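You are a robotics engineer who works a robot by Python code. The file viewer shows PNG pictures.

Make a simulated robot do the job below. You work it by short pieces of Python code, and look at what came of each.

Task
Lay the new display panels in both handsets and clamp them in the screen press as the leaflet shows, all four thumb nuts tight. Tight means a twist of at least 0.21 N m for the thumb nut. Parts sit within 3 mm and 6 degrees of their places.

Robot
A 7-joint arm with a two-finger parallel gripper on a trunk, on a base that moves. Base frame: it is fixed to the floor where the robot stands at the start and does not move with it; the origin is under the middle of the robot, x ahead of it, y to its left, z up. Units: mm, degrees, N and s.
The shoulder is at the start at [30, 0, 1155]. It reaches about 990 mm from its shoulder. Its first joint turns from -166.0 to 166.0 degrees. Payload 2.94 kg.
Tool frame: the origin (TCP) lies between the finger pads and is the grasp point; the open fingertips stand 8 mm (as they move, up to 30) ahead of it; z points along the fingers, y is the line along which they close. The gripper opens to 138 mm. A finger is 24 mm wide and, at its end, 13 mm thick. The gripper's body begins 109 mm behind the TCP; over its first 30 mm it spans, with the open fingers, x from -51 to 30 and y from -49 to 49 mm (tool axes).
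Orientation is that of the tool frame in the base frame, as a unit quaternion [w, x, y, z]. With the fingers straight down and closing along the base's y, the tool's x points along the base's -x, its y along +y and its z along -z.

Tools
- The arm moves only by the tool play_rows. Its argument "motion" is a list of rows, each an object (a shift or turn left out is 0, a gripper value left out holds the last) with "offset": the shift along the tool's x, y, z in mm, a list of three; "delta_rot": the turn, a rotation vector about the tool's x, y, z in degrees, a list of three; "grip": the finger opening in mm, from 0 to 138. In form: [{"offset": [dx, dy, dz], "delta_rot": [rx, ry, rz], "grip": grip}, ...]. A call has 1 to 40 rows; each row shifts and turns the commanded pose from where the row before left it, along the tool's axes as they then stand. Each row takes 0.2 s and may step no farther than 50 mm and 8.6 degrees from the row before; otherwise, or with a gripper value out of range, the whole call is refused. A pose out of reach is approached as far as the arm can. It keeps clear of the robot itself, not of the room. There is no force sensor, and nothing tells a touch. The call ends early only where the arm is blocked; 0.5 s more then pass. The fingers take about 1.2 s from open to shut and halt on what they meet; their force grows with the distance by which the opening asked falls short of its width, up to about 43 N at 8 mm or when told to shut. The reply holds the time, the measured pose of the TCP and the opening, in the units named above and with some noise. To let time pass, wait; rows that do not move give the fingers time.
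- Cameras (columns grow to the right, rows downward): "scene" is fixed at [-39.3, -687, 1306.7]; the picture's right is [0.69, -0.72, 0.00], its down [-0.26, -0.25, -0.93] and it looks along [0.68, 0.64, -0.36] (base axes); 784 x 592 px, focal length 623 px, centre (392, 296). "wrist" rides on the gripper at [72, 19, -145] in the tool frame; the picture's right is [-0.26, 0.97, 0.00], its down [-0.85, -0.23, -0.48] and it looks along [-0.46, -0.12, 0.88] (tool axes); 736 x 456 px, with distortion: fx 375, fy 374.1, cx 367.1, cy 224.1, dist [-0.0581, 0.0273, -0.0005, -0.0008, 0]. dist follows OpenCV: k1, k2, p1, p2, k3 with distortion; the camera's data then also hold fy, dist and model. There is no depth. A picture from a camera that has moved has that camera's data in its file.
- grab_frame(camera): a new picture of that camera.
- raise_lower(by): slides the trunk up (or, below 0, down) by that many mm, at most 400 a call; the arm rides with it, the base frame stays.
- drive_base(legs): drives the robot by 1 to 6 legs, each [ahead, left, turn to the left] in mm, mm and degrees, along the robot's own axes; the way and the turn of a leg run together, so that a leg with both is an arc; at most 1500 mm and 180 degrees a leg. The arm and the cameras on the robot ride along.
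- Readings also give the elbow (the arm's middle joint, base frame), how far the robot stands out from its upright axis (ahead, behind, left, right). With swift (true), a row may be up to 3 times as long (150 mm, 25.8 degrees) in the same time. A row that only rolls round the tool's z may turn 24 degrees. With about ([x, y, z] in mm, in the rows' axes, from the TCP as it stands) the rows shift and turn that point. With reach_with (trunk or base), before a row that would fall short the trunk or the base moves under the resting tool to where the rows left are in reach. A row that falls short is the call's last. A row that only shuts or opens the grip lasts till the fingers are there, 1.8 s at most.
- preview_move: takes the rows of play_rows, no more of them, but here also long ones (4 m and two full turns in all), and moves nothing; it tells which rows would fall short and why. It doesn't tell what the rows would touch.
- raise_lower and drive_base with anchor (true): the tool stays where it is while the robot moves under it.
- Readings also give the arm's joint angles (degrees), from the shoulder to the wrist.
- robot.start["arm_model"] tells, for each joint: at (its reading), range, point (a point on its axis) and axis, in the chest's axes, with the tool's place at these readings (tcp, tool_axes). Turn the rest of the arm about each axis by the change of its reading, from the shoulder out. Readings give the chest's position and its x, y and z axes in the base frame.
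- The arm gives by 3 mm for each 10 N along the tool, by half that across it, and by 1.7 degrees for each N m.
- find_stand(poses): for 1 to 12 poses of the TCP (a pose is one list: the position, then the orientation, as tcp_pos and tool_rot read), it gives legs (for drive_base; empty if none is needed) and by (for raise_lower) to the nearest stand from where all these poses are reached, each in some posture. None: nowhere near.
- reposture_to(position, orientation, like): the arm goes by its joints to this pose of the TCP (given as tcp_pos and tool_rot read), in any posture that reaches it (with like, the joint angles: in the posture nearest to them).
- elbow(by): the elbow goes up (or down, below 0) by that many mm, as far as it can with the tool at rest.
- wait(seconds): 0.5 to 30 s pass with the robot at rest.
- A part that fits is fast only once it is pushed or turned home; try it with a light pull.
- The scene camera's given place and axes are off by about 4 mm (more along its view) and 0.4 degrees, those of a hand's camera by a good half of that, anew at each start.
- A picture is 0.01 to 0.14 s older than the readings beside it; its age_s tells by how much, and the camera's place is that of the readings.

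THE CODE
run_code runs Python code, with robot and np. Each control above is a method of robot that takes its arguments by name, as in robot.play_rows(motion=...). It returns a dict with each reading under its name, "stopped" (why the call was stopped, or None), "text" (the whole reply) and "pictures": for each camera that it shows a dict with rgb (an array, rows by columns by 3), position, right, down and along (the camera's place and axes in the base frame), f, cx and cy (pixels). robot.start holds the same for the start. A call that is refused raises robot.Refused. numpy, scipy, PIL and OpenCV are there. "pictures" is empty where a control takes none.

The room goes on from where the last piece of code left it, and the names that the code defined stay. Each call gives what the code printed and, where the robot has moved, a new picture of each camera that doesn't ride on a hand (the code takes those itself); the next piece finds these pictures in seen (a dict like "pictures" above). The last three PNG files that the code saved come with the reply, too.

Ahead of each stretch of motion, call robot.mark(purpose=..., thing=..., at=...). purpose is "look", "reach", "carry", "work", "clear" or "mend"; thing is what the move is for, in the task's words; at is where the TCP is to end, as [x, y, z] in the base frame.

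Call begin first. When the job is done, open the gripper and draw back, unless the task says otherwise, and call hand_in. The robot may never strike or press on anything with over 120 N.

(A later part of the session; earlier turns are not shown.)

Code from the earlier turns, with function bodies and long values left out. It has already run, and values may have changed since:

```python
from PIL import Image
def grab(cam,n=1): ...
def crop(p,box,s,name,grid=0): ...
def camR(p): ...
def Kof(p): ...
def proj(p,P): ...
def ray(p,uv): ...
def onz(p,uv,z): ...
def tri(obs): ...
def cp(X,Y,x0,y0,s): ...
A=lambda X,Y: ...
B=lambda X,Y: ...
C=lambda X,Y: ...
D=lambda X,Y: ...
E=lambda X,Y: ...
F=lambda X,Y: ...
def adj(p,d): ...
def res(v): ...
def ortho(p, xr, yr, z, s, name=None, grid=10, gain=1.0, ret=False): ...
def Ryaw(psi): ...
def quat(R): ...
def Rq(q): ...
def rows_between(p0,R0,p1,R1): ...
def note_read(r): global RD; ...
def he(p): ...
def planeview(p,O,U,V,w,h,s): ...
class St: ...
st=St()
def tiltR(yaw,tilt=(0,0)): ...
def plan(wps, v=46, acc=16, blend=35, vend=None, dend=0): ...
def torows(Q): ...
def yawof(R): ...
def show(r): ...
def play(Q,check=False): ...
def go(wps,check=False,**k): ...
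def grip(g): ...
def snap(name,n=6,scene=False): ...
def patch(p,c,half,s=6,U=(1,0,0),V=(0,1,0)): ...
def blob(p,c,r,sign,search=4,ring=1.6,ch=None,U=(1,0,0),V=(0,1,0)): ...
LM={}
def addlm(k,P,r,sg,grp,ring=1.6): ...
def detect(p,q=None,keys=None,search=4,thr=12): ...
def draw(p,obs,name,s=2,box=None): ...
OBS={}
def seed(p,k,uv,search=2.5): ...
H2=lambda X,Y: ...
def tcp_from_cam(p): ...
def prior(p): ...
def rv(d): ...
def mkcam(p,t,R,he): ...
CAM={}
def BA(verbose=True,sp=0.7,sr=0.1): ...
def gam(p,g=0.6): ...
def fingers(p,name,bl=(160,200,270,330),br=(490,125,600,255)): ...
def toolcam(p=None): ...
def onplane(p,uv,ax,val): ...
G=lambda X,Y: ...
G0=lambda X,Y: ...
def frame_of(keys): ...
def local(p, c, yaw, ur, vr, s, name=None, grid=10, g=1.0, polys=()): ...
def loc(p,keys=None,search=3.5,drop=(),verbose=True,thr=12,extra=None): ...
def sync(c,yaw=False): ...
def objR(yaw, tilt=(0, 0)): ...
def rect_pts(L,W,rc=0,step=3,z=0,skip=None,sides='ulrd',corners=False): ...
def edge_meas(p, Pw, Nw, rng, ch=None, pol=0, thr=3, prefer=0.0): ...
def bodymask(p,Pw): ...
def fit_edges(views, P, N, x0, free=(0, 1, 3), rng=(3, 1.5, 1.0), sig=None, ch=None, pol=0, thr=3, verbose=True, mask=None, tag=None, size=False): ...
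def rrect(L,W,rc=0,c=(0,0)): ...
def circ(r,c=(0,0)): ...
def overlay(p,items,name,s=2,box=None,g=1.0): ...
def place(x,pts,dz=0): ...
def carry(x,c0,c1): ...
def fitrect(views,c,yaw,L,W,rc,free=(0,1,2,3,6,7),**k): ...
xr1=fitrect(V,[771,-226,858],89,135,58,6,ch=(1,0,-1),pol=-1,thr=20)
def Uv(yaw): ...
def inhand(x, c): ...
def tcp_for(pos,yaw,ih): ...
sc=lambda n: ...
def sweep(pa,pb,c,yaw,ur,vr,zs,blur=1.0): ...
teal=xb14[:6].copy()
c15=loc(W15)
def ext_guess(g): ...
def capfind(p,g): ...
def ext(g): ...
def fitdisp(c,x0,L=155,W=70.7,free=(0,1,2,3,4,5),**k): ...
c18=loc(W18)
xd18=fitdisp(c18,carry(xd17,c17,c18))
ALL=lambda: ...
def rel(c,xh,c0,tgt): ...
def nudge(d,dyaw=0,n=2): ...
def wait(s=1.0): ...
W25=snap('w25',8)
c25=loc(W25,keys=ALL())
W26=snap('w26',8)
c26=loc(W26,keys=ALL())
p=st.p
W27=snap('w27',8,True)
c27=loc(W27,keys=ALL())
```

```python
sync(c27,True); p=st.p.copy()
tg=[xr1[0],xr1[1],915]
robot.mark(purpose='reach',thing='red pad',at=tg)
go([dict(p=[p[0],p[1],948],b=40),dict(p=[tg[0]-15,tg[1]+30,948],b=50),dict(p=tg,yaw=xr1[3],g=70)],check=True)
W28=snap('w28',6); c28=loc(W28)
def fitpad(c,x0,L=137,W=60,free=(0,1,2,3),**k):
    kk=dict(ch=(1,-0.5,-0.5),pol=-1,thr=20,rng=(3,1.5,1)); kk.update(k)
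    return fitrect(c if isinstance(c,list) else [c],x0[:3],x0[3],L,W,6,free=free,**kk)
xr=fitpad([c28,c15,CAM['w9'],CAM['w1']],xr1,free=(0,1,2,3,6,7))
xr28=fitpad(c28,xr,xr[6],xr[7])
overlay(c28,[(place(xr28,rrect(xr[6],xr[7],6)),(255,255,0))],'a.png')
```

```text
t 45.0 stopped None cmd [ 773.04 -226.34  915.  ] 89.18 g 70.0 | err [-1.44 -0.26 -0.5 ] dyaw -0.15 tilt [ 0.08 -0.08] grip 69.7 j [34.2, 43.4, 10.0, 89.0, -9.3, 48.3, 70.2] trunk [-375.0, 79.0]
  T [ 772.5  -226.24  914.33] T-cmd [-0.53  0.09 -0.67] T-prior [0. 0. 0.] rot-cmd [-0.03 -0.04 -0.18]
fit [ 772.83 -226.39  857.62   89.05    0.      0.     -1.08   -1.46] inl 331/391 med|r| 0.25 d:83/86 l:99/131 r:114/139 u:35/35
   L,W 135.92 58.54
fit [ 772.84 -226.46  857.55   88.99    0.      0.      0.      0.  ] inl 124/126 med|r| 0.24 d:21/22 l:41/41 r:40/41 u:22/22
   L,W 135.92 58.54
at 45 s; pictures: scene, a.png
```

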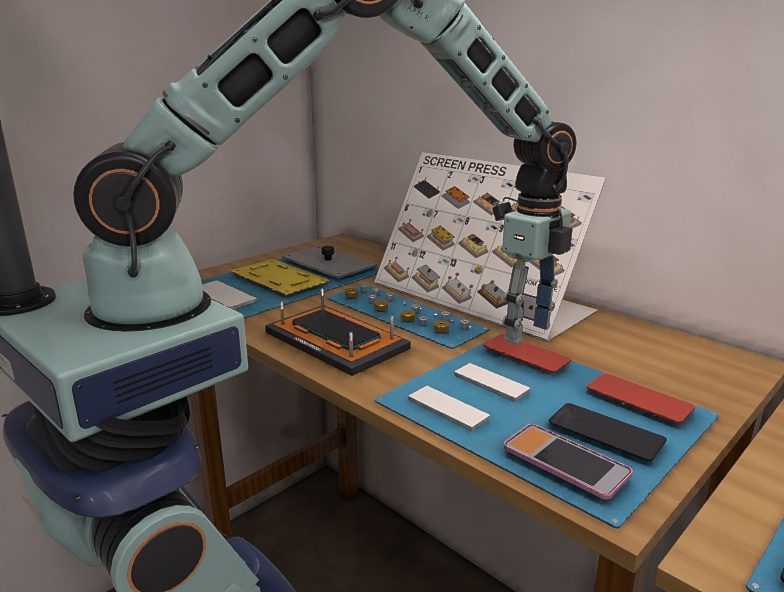

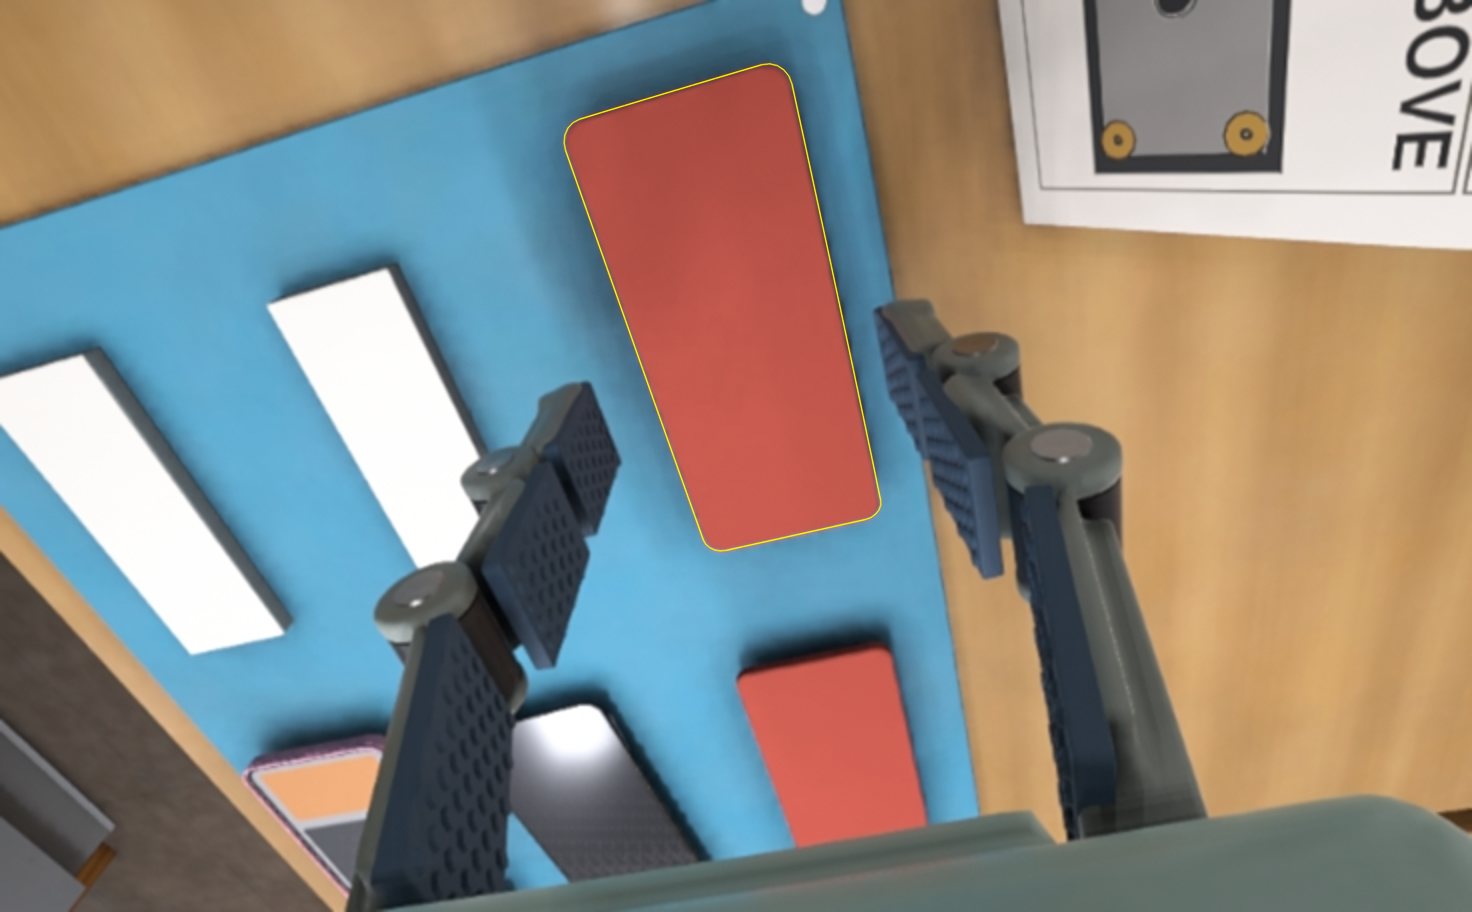

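```python
tg=[xr28[0],xr28[1],881.3]
robot.mark(purpose='reach',thing='red pad',at=tg)
go([dict(p=tg,yaw=89.05)],v=20,acc=10,vend=4,dend=3)
grip(54.5)
W29=snap('w29',5); c29=loc(W29)
xr29=fitpad(c29,xr28,136,58.6,free=(0,1,2,3,4,5),skip=(-22,18)); ih=inhand(xr29,c29); print(ih,'tips below top',ext(59)-ih[0][2])
assert 56<RD['grip_width']<62 and 2<ext(59)-ih[0][2]<5.5
tg,ty=tcp_for([teal[0],teal[1],868.8+4+5],teal[3],ih); p=st.p.copy()
robot.mark(purpose='carry',thing='red pad',at=list(tg))
go([dict(p=[p[0],p[1],950],b=40),dict(p=[tg[0],tg[1],950],yaw=ty,b=30),dict(p=tg)],check=True,v=42,acc=13,vend=6,dend=6)
W30=snap('w30',6); c30=loc(W30,keys=ALL()); x,d,dy=rel(c30,xr29,c29,teal)
overlay(c30,[(place(x,rrect(136,58.6,6)),(255,255,0))],'a.png')
```

```text
t 46.2 stopped None cmd [ 772.84 -226.46  881.3 ] 89.05 g 70.0 | err [-0.04  0.56 -0.2 ] dyaw -0.02 tilt [ 0.08 -0.08] grip 69.7 j [33.6, 46.8, 9.1, 88.9, -9.5, 44.9, 70.3] trunk [-375.0, 79.0]
t 47.3 stopped None cmd [ 772.84 -226.46  881.3 ] 89.05 g 54.5 | err [-0.04  0.56 -0.1 ] dyaw -0.02 tilt [ 0.08 -0.08] grip 57.9 j [33.6, 46.8, 9.1, 88.9, -9.5, 44.9, 70.3] trunk [-375.0, 79.0]
  T [ 773.07 -225.84  881.02] T-cmd [ 0.23  0.62 -0.28] T-prior [0. 0. 0.] rot-cmd [-0.1  -0.03 -0.  ]
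fit [ 773.   -225.86  856.95   89.08   -0.76   -0.43    0.      0.  ] inl 97/98 med|r| 0.10 d:22/22 l:27/27 r:26/27 u:22/22
   L,W 136.0 58.6
(array([ 0.01, -0.09, 24.07]), np.float64(0.028996386667074603)) tips below top 3.3759910350344846
t 50.5 stopped None cmd [609.67  52.88 901.87] 89.04 g 54.5 | err [-2.07  0.52 -0.97] dyaw -0.01 tilt [ 0.08 -0.08] grip 57.9 j [7.9, 20.8, 13.4, 136.0, -11.9, 24.2, 106.4] trunk [-375.0, 79.0]
w30 lm {'matNR': 0.09, 'matFR': 0.24, 'm3NL': 0.07, 'm3FL': 0.16, 'nut2': 0.08, 'nut3': 0.12, 'nut4': 0.21, 'sp5': 0.19, 'sp6': 0.05, 'sp7': 0.12, 'sp8': 0.18, 'stNL': 0.05, 'stNR': 0.08, 'stFR': 0.13}
  T [609.19  53.18 902.22] T-cmd [-0.48  0.3   0.35] T-prior [0.21 0.11 0.15] rot-cmd [-0.1   0.01 -0.05]
   part [609.1   53.15 878.15  89.02  -0.76  -0.39] need [ 0.49 -0.26] dyaw 0.05
at 51 s; pictures: scene, a.png
```

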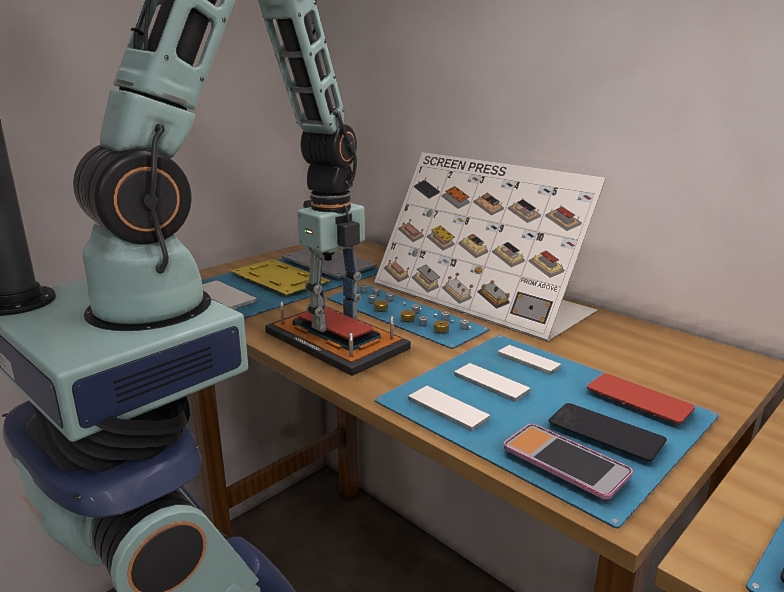

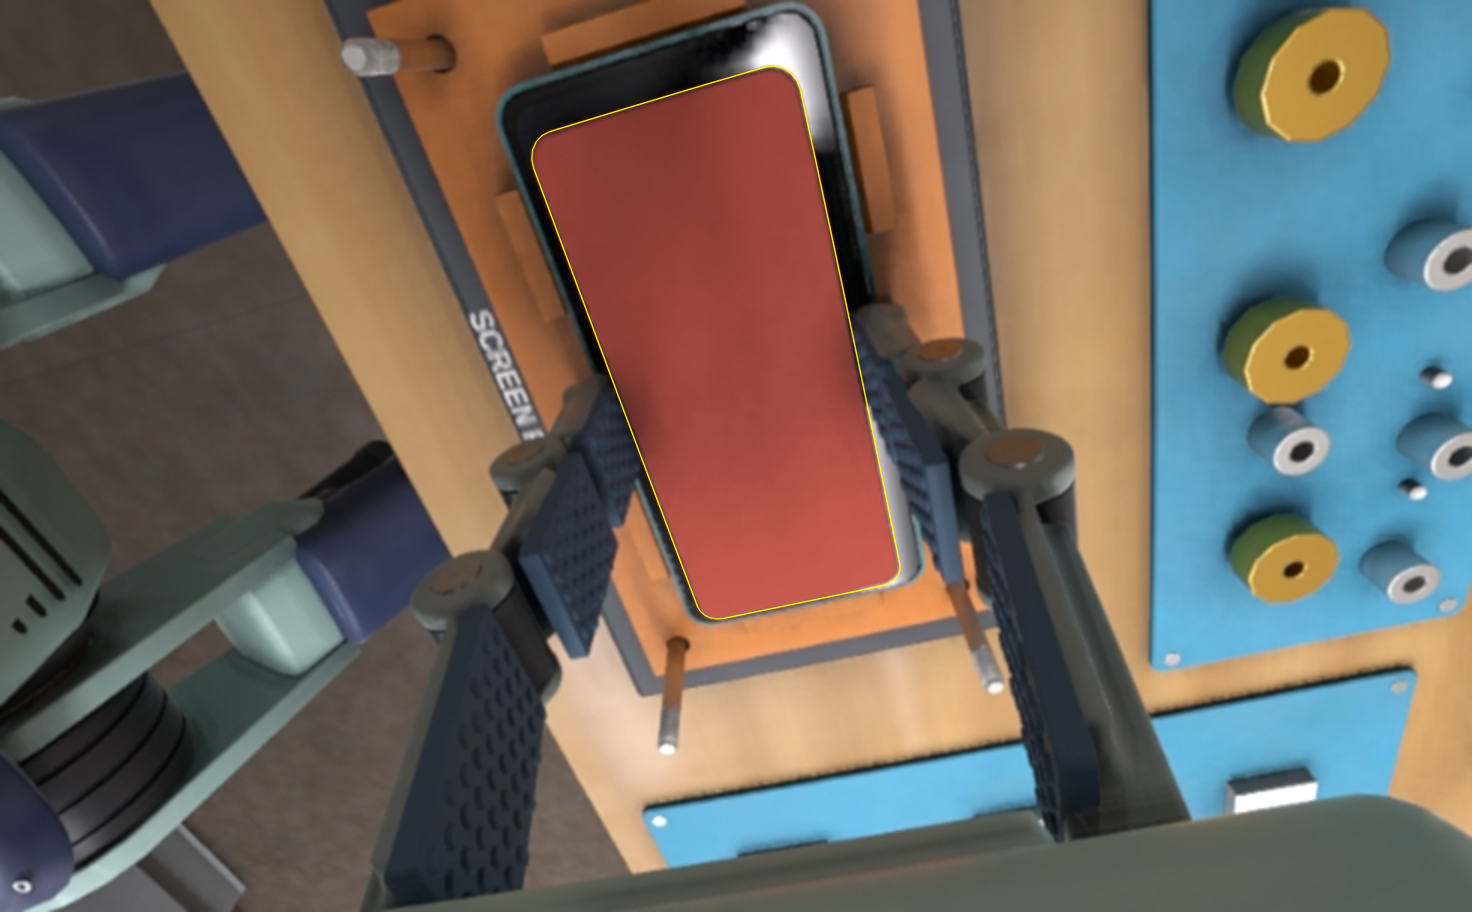

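```python
OBS['w30']=c30['obs']
tg=st.p+[0.4,-0.2,-5.4]
robot.mark(purpose='carry',thing='red pad',at=list(tg))
go([dict(p=tg)],v=3,acc=4)
robot.mark(purpose='clear',thing='red pad',at=list(tg))
grip(66)
W31=snap('w31',6,True); c31=loc(W31,keys=ALL())
xpad1=fitpad(c31,[*teal[:2],872.8,teal[3]],136,58.6,skip=(-22,18)); print(teal)
ortho(CAM['w1'],(715,845),(-125,225),852,4.2,'a.png',grid=10)
overlay(c30,[],'b.png',5,(560,0,736,230)); overlay(sc('w31'),[],'c.png',10,(325,275,490,350),g=0.7)
```

```text
t 51.3 stopped None cmd [610.07  52.68 896.47] 89.04 g 54.5 | err [0.23 0.62 0.53] dyaw -0.01 tilt [ 0.08 -0.08] grip 57.9 j [7.5, 21.9, 12.9, 135.7, -12.4, 23.3, 106.8] trunk [-375.0, 79.0]
t 51.9 stopped None cmd [610.07  52.68 896.47] 89.04 g 66.0 | err [ 0.43  1.82 -1.07] dyaw -0.01 tilt [ 0.08 -0.08] grip 66.7 j [7.4, 22.1, 12.8, 135.6, -12.4, 23.2, 106.8] trunk [-375.0, 79.0]
w31 lm {'matNR': 0.08, 'matFR': 0.11, 'm3NL': 0.11, 'm3FL': 0.07, 'nut2': 0.11, 'nut3': 0.06, 'nut4': 0.27, 'sp6': 0.07, 'sp8': 0.13, 'stNL': 0.02, 'stNR': 0.1, 'stFR': 0.07}
  T [611.4   53.24 895.86] T-cmd [ 1.33  0.57 -0.61] T-prior [ 0.75 -0.26  0.1 ] rot-cmd [-0.05 -0.03 -0.01]
fit [610.6   53.19 872.91  88.74   0.     0.     0.     0.  ] inl 78/98 med|r| 0.30 d:22/22 l:12/27 r:22/27 u:22/22
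   L,W 136.0 58.6
[609.59  52.89 867.07  89.07   0.09  -0.05]
at 52 s; pictures: scene, a.png, b.png, c.png
```

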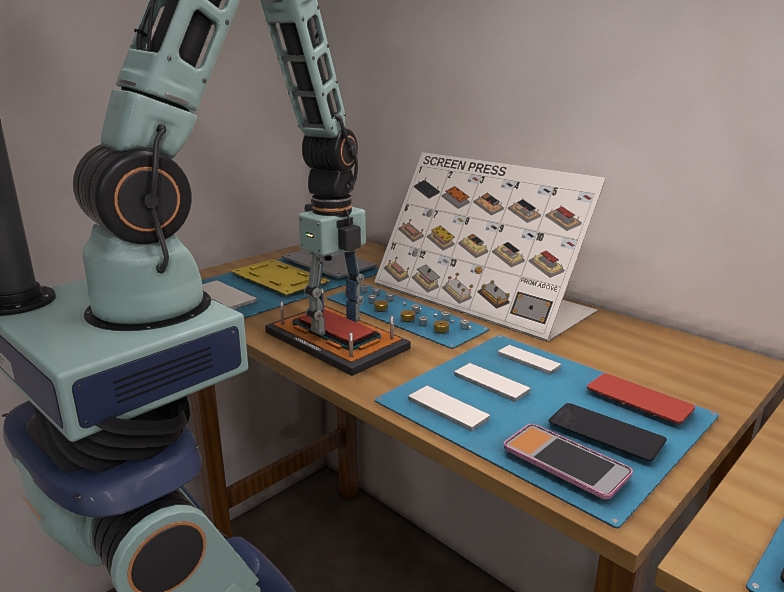

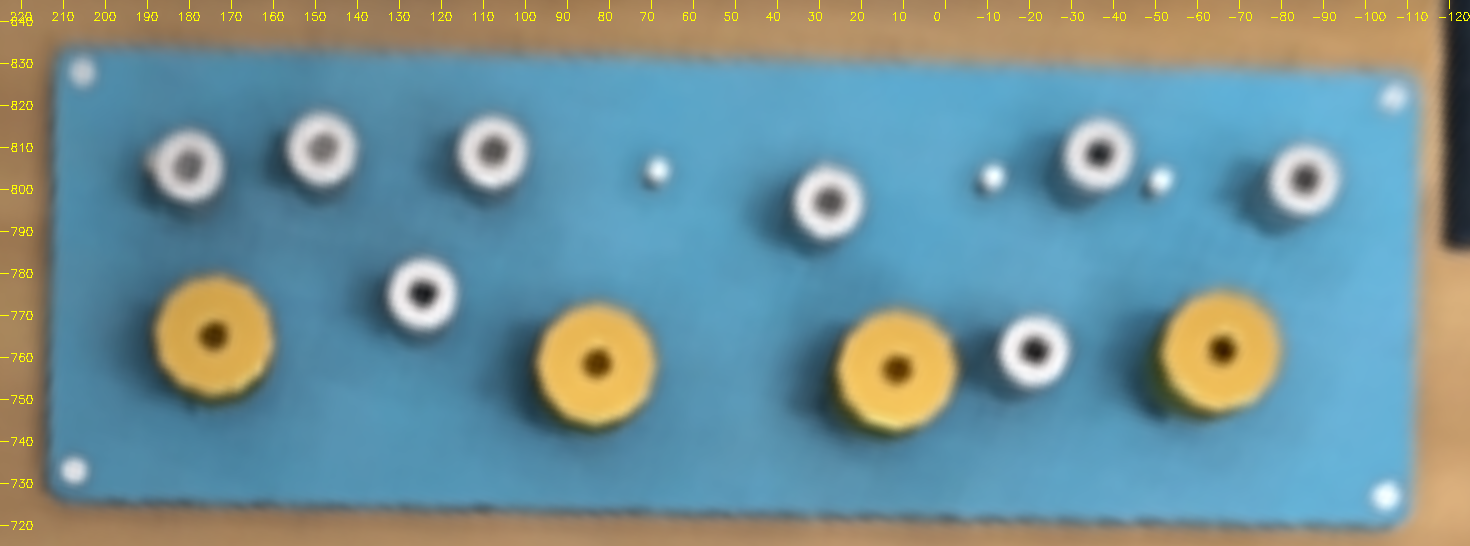

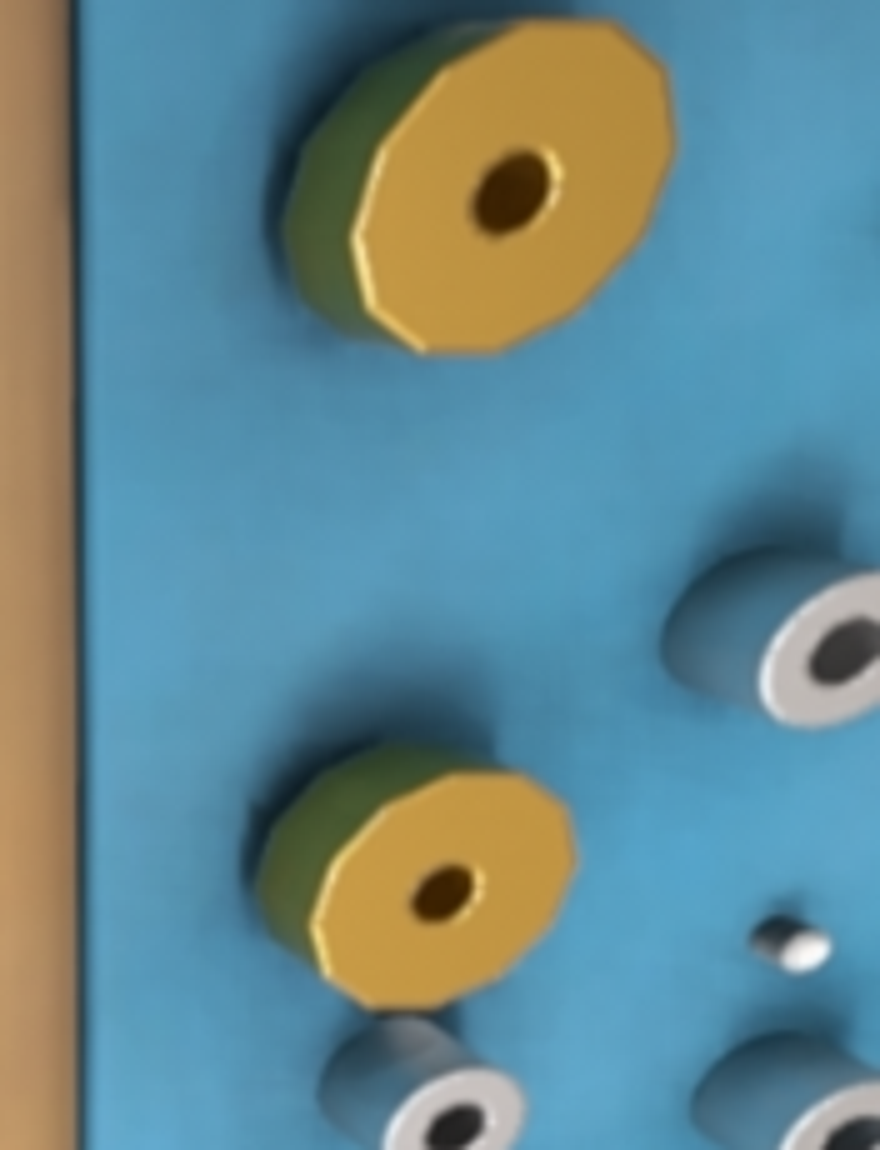

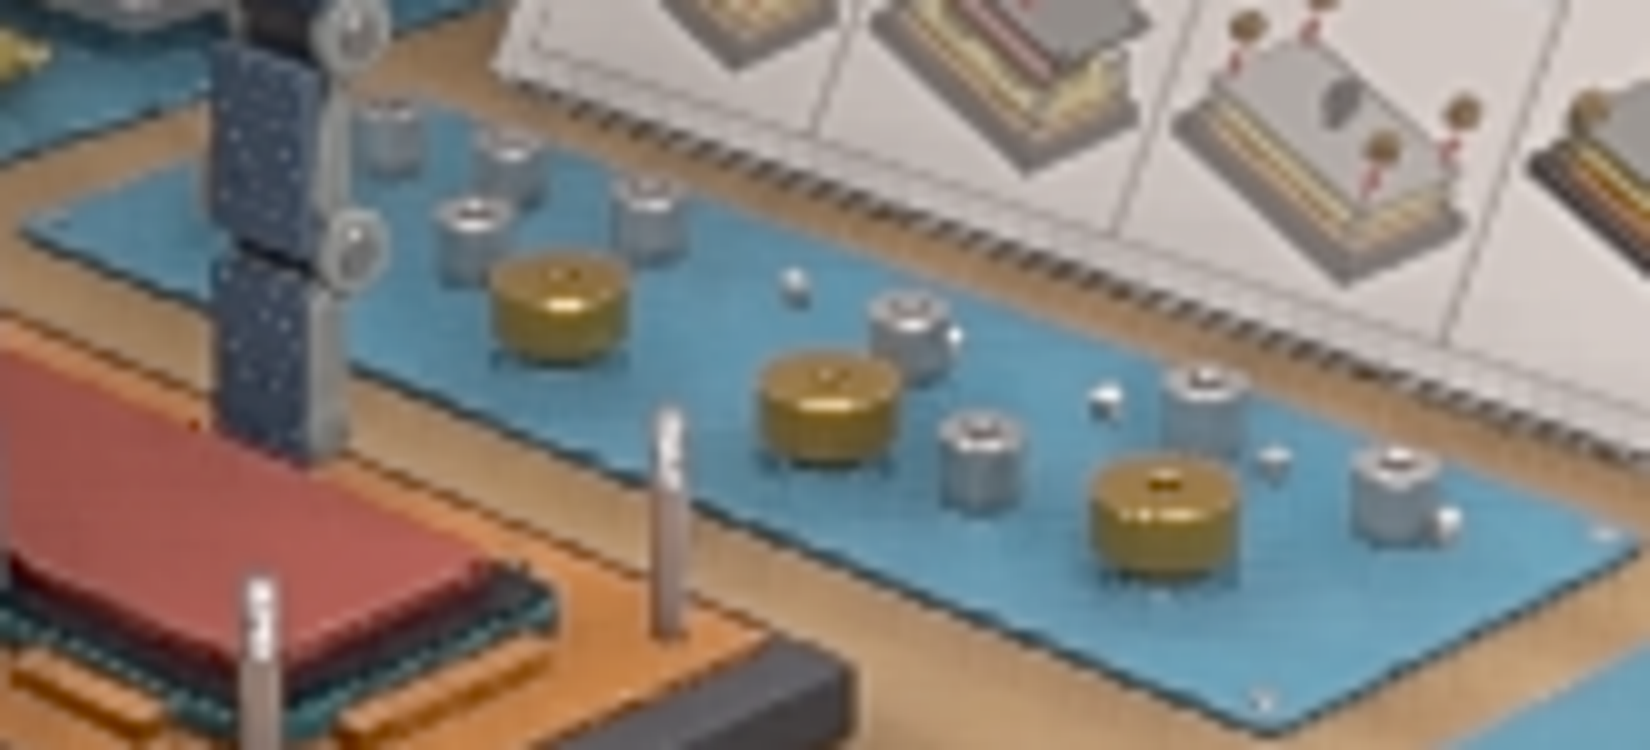

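```python
def clearance(k,yaw,g,off=0):
    c=LM[k]['P'][:2]; R=Ryaw(yaw)[:2,:2]; m=1e9
    for j,l in LM.items():
        if j==k or l.get('gone') or l['grp'] not in('sp','nut'): continue
        q=R.T@(l['P'][:2]-c); r=8.2 if l['grp']=='sp' else 14.7
        dx=max(abs(q[0]-off)-12,0); dy=max(abs(q[1])-(g/2+13),g/2-abs(q[1]),0)
        m=min(m,np.hypot(dx,dy)-r)
    return m
for k in ['sp%d'%i for i in range(1,9)]:
    print(k,LM[k]['P'],[round(clearance(k,y,25),1) for y in range(49,135,10)])
```

```text
sp1 [801.8  179.57 860.04] [np.float64(0.6), np.float64(0.5), np.float64(-1.8), np.float64(-1.5), np.float64(0.2), np.float64(0.7), np.float64(-0.0), np.float64(-1.7), np.float64(-1.6)]
sp2 [806.03 148.28 860.05] [np.float64(0.6), np.float64(4.4), np.float64(7.5), np.float64(8.9), np.float64(6.3), np.float64(4.9), np.float64(6.1), np.float64(7.4), np.float64(6.8)]
sp3 [772.01 124.87 860.06] [np.float64(2.3), np.float64(3.4), np.float64(3.3), np.float64(2.2), np.float64(0.8), np.float64(2.4), np.float64(6.1), np.float64(2.9), np.float64(1.2)]
sp4 [805.35 108.42 860.05] [np.float64(2.3), np.float64(3.4), np.float64(3.3), np.float64(2.2), np.float64(0.8), np.float64(2.4), np.float64(6.2), np.float64(10.4), np.float64(10.4)]
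sp5 [793.43  29.77 860.05] [np.float64(10.8), np.float64(6.8), np.float64(2.8), np.float64(0.3), np.float64(-0.1), np.float64(1.5), np.float64(2.4), np.float64(2.0), np.float64(0.3)]
sp6 [758.7  -18.19 860.05] [np.float64(-5.3), np.float64(-1.2), np.float64(2.2), np.float64(4.6), np.float64(7.2), np.float64(10.0), np.float64(7.1), np.float64(4.6), np.float64(2.1)]
sp7 [804.71 -33.33 860.05] [np.float64(12.1), np.float64(13.5), np.float64(14.7), np.float64(13.8), np.float64(11.8), np.float64(11.5), np.float64(13.0), np.float64(14.1), np.float64(13.5)]
sp8 [798.76 -81.36 860.04] [np.float64(3.8), np.float64(5.1), np.float64(5.0), np.float64(3.6), np.float64(2.6), np.float64(3.7), np.float64(6.7), np.float64(10.7), np.float64(14.6)]
at 52 s; pictures: none, as the robot has not moved
```

```python
def reach_small(k,yaw,g,z,thing,zt=942,zs=905):
    P=LM[k]['P']; p=st.p.copy(); tg=[P[0],P[1],z]
    robot.mark(purpose='reach',thing=thing,at=tg)
    go([dict(p=[p[0],p[1],zt],b=14),dict(p=[P[0],P[1],zt],yaw=yaw,g=g,b=30),dict(p=tg)],check=True,v=42,acc=14,vend=6,dend=10)
reach_small('sp6',95,25,880.6,'spacer')
W32=snap('w32',6); c32=loc(W32,keys=ALL()); draw(W32,c32['obs'],'a.png')
print('spacer in tool',c32['TR'].T@(LM['sp6']['P']-c32['T']))
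tc=toolcam(); o_,t_=capfind(W32,25); print(o_[:,1],ext(25)-ext(126)); Image.fromarray(t_).save('b.png')
```

```text
t 54.6 stopped None cmd [758.7  -18.19 880.6 ] 95.0 g 25.0 | err [-1.1   0.29 -0.3 ] dyaw 0.11 tilt [-0.07 -0.25] grip 26.1 j [15.3, 38.9, 12.7, 106.0, -13.6, 36.7, 90.5] trunk [-375.0, 79.0]
w32 lm {'matNR': 0.36, 'm3NL': 0.28, 'nut3': 1.25, 'nut4': 0.23, 'sp5': 0.37, 'sp6': 0.29, 'sp7': 0.17, 'stFR': 0.18}
  T [759.18 -17.62 880.18] T-cmd [ 0.48  0.57 -0.42] T-prior [ 0.24  0.24 -0.23] rot-cmd [-0.22  0.19  0.04]
spacer in tool [-0.45 -0.45 20.14]
[-11.46 -51.04 -10.6  -50.04] 15.143027408049974
at 55 s; pictures: scene, a.png, b.png
```

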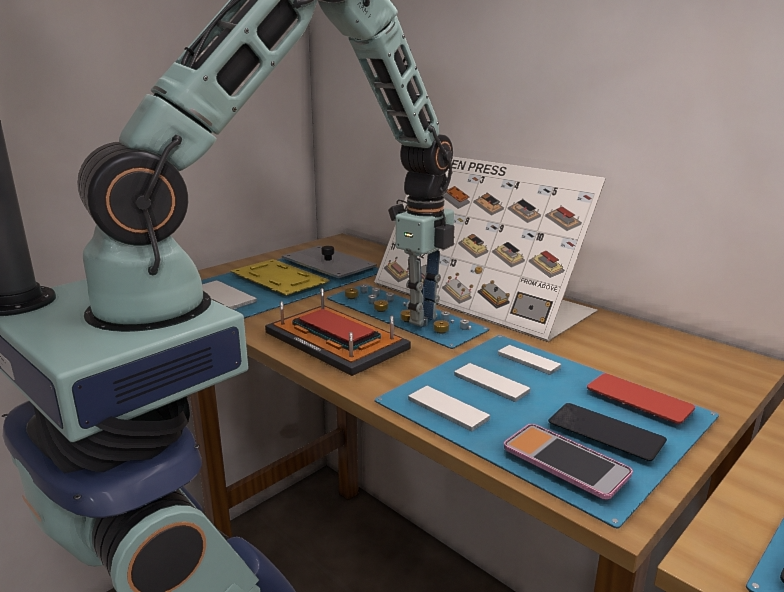

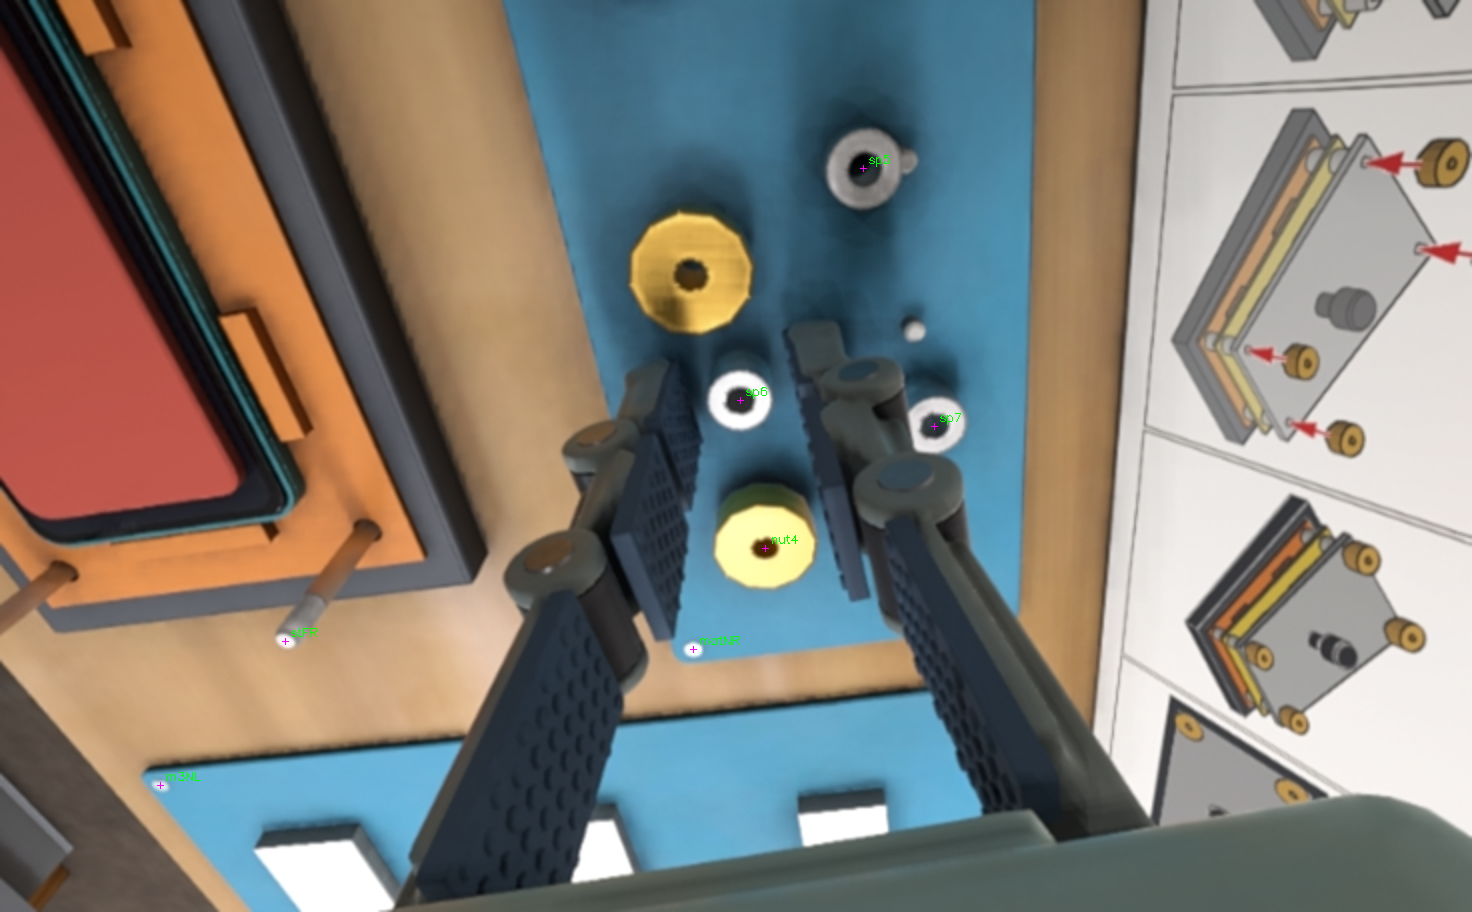

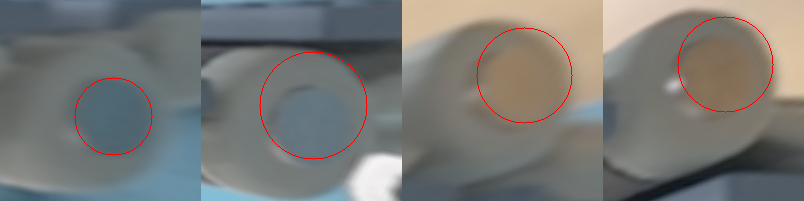

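```python
def holefind(c,P,r,search=3,ring=1.9):
    b=blob(c,P,r,-1,search,ring); return None if b is None else b[2]
def take(k,g,r,name):
    grip(g); LM[k]['gone']=True
    p=snap(name,6); c=loc(p,keys=ALL())
    X=holefind(c,LM[k]['P'],r); off=c['TR'].T@(X-c['T']); print('in tool',off,'moved',X-LM[k]['P'])
    return c,off
c33,off=take('sp6',11,3.3,'w33')
def over_stud(s,off,zbot,h,yaw,thing,zt=948):
    P=LM['st'+s]['P']; tg=np.array([P[0],P[1],zbot+h])-Ryaw(yaw)@off; p=st.p.copy()
    robot.mark(purpose='carry',thing=thing,at=list(tg))
    zt=max(zt,tg[2]+8)
    go([dict(p=[p[0],p[1],zt],b=25),dict(p=[tg[0],tg[1],zt],yaw=yaw,b=12),dict(p=tg)],check=True,v=40,acc=13,vend=5,dend=3)
def check_over(s,off,r,name,keys=None,search=2):
    p=snap(name,6); c=loc(p,keys=keys or [k for k in ALL() if k!='st'+s])
    X0=c['T']+c['TR']@off; X=holefind(c,X0,r,search)
    if X is None: X=X0; print('hole not found')
    d=LM['st'+s]['P'][:2]-X[:2]; print('   slip',X-X0,'part top',X,'need',d)
    return c,X,d
assert 13<RD['grip_width']<18
over_stud('FR',off,905.5,14,89,'spacer')
c34,X,d=check_over('FR',off,3.3,'w34')
overlay(c34,[(place([*X,0],circ(8)),(255,0,0)),(place([*X,0],circ(3.3)),(255,0,0))],'a.png')
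overlay(c33,[(place([*(c33['T']+c33['TR']@off),0],circ(r_)),(255,0,0)) for r_ in (3.3,8)],'b.png',10,(330,160,410,240))
```

```text
t 55.6 stopped None cmd [758.7  -18.19 880.6 ] 95.0 g 11.0 | err [-1.1   0.29 -0.4 ] dyaw 0.11 tilt [-0.07 -0.25] grip 15.4 j [15.3, 38.9, 12.7, 106.1, -13.6, 36.6, 90.5] trunk [-375.0, 79.0]
w33 lm {'matNR': 0.32, 'matFR': 0.77, 'm3NL': 0.48, 'nut3': 0.91, 'nut4': 0.07, 'sp5': 0.26, 'sp7': 0.26, 'stFR': 0.09}
  T [759.25 -17.67 880.09] T-cmd [ 0.54  0.52 -0.51] T-prior [ 0.3   0.19 -0.26] rot-cmd [-0.2   0.17  0.06]
in tool [-0.69  0.19 20.05] moved [ 0.74 -0.22  0.  ]
t 57.7 stopped None cmd [653.73 -37.93 939.55] 89.0 g 11.0 | err [-0.33  3.03 -0.95] dyaw 0.03 tilt [-0.32  0.  ] grip 15.4 j [22.4, 20.6, 14.2, 125.8, -8.7, 34.8, 89.0] trunk [-375.0, 79.0]
w34 lm {'matNR': 0.04, 'matFR': 0.21, 'm3NL': 0.04, 'm3FL': 0.26, 'nut3': 0.39, 'nut4': 0.1, 'sp7': 0.06, 'sp8': 0.13, 'stNR': 0.11}
  T [653.48 -35.6  939.1 ] T-cmd [-0.25  2.32 -0.44] T-prior [-0.46  0.65 -0.14] rot-cmd [-0.01  0.32  0.02]
   slip [-0.06 -0.05  0.  ] part top [653.49 -36.35 919.06] need [ 0.42 -2.27]
at 58 s; pictures: scene, a.png, b.png
```

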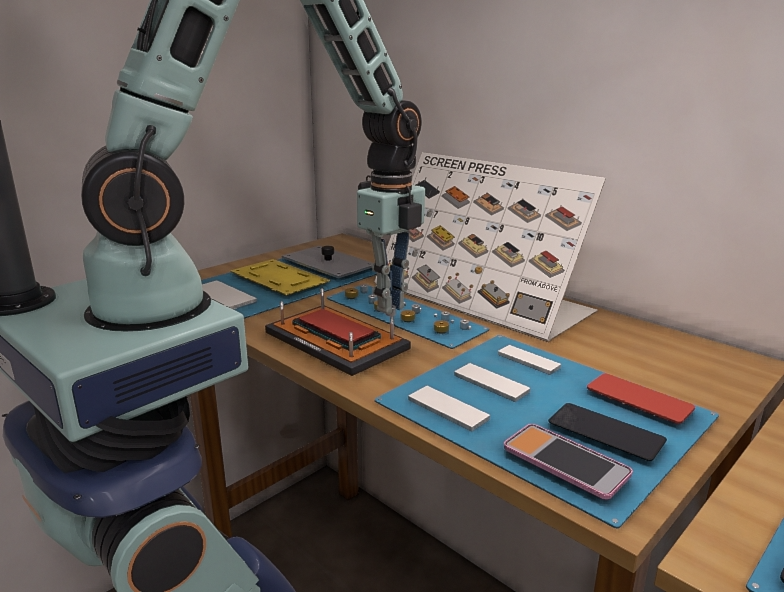

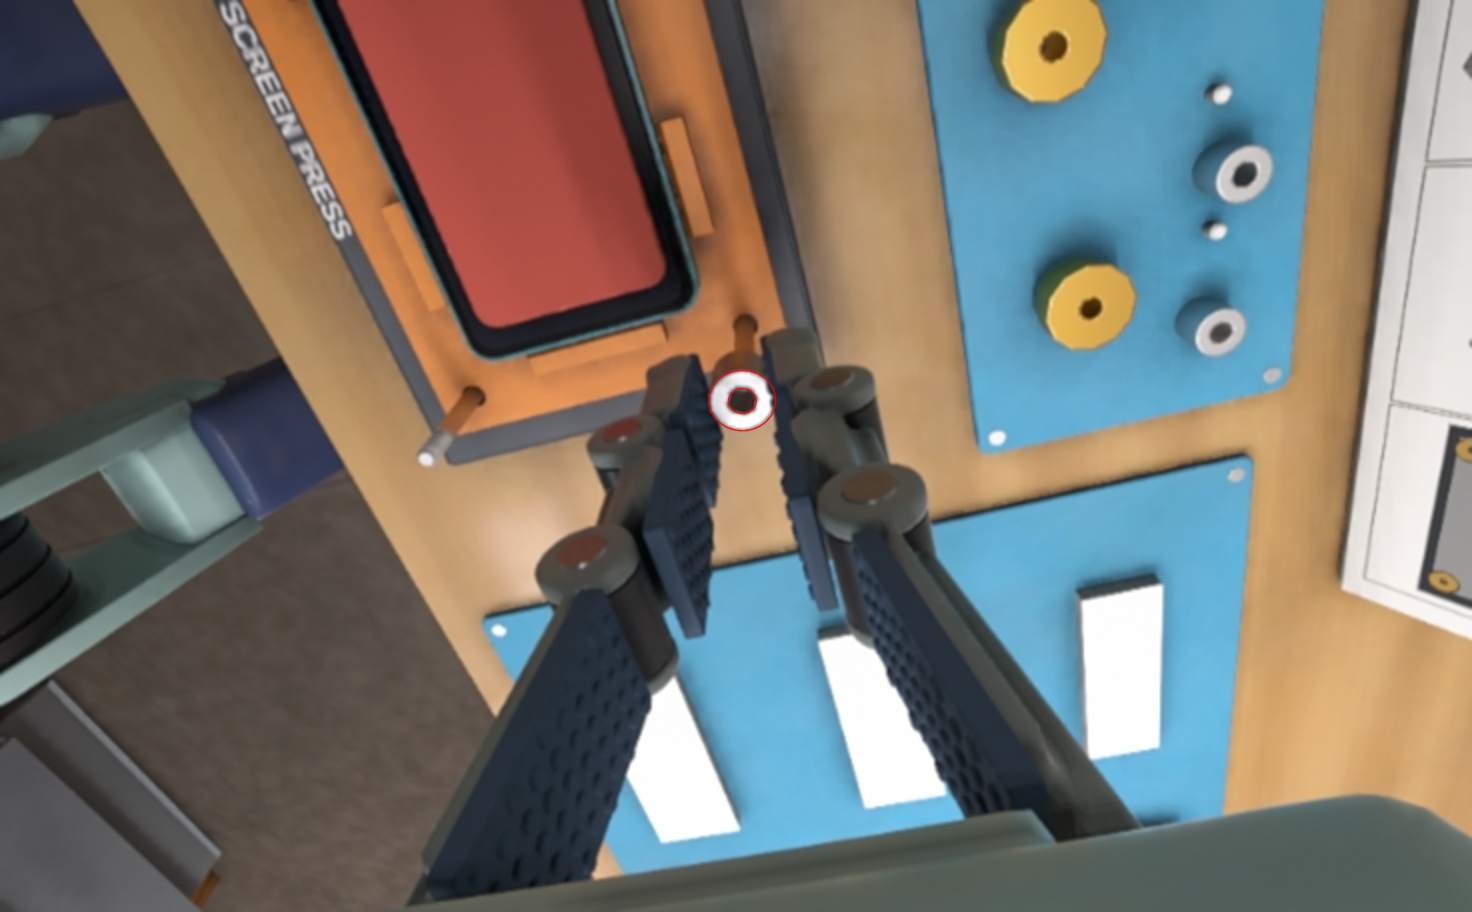

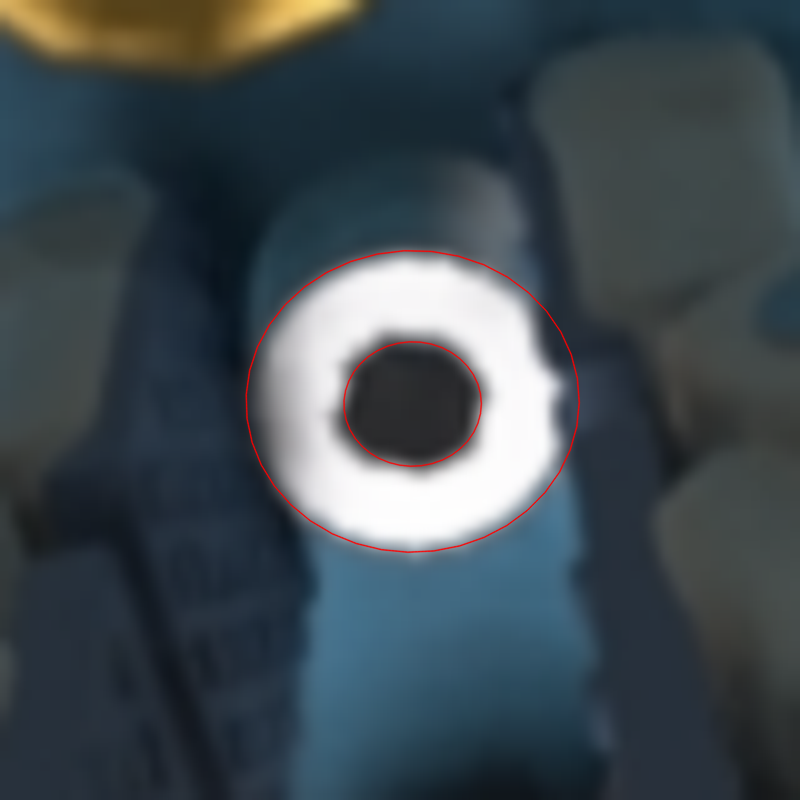

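```python
OBS['w34']=c34['obs']; OBS['w32']=c32['obs']
wait(1.0)
c35,X,d=check_over('FR',off,3.5,'w35')
```

```text
t 58.7 stopped None cmd [653.73 -37.93 939.55] 89.0 g 11.0 | err [-0.03  3.03 -0.95] dyaw 0.03 tilt [-0.24 -0.08] grip 15.4 j [22.4, 20.6, 14.2, 125.8, -8.7, 34.7, 89.0] trunk [-375.0, 79.0]
w35 lm {'matNR': 0.06, 'matFR': 0.09, 'm3NL': 0.13, 'm3FL': 0.22, 'nut3': 0.36, 'nut4': 0.15, 'sp7': 0.15, 'sp8': 0.19, 'stNR': 0.16}
  T [653.82 -35.51 938.92] T-cmd [ 0.09  2.42 -0.63] T-prior [-0.3   0.77 -0.31] rot-cmd [-0.03  0.27  0.  ]
   slip [-0.09  0.    0.  ] part top [653.82 -36.21 918.87] need [ 0.09 -2.41]
at 59 s; pictures: scene
```

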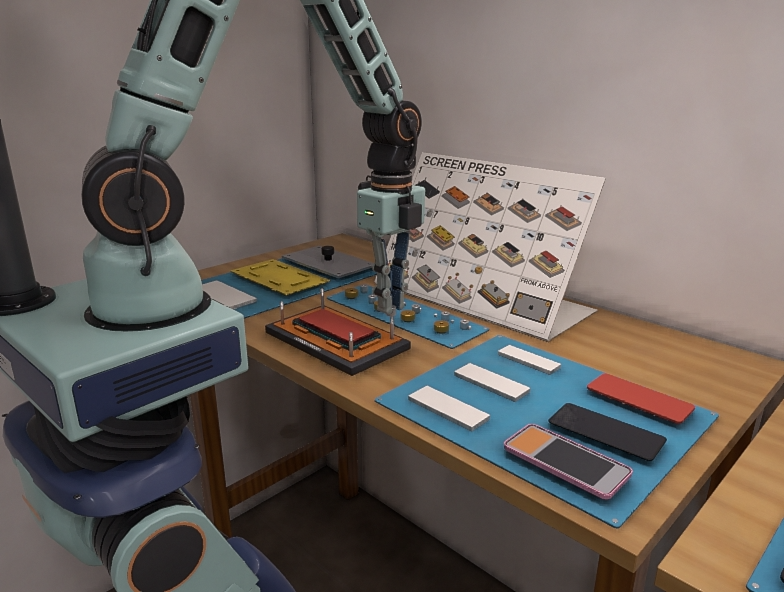

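```python
nudge([0.1,-1.8,-1.2],0,2)
c36,X,d=check_over('FR',off,3.5,'w36')
```

```text
t 59.3 stopped None cmd [653.83 -39.73 938.35] 89.0 g 11.0 | err [ 0.27  0.33 -0.95] dyaw 0.03 tilt [-0.32  0.  ] grip 15.4 j [22.6, 20.9, 14.0, 125.6, -8.7, 34.7, 88.6] trunk [-375.0, 79.0]
w36 lm {'matNR': 0.03, 'matFR': 0.14, 'm3NL': 0.08, 'm3FL': 0.25, 'nut3': 0.29, 'nut4': 0.15, 'sp7': 0.09, 'sp8': 0.05, 'stNR': 0.14}
  T [654.56 -38.48 937.73] T-cmd [ 0.73  1.25 -0.62] T-prior [0.46 0.67 0.22] rot-cmd [ 0.04  0.33 -0.01]
   slip [-0.09  0.01  0.  ] part top [654.53 -39.15 917.68] need [-0.62  0.53]
at 59 s; pictures: scene
```

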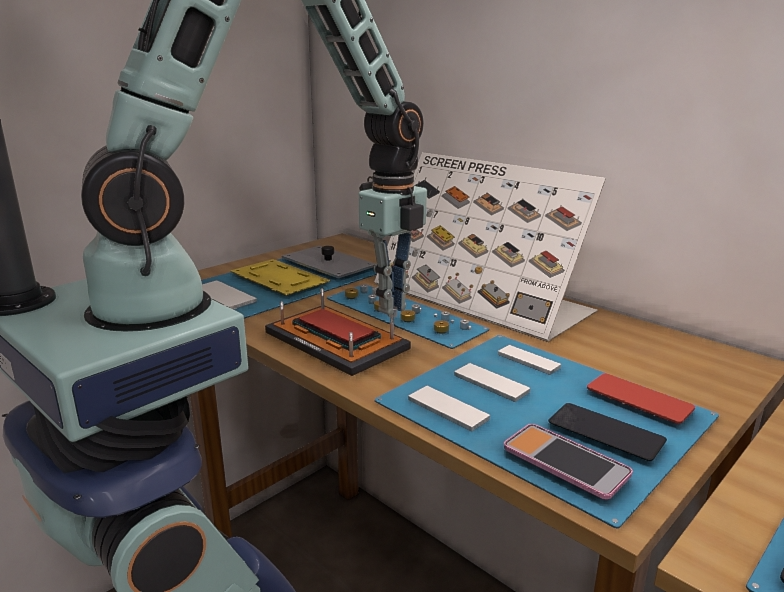

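```python
p=st.p.copy()
play([[p[0]-0.5,p[1]+0.8,p[2]-dz,89,st.g,0,0] for dz in (0.5,2.3,4.2,6)])
c37,X,d=check_over('FR',off,3.5,'w37')
overlay(c37,[(place([*X,0],circ(8)),(255,0,0))],'a.png',6,(290,120,450,280))
```

```text
t 60.3 stopped None cmd [653.33 -38.93 932.35] 89.0 g 11.0 | err [ 0.37  0.23 -1.15] dyaw 0.03 tilt [-0.32  0.  ] grip 15.4 j [22.3, 21.5, 13.7, 125.8, -9.0, 33.8, 89.0] trunk [-375.0, 79.0]
w37 lm {'matNR': 0.01, 'matFR': 0.15, 'm3NL': 0.08, 'm3FL': 0.22, 'nut3': 0.5, 'nut4': 0.16, 'sp7': 0.06, 'sp8': 0.09, 'stNR': 0.2}
  T [654.19 -38.14 932.18] T-cmd [ 0.86  0.79 -0.16] T-prior [0.47 0.44 0.56] rot-cmd [0.03 0.31 0.  ]
   slip [-0.08  0.04  0.  ] part top [654.18 -38.78 912.14] need [-0.27  0.16]
at 60 s; pictures: scene, a.png
```

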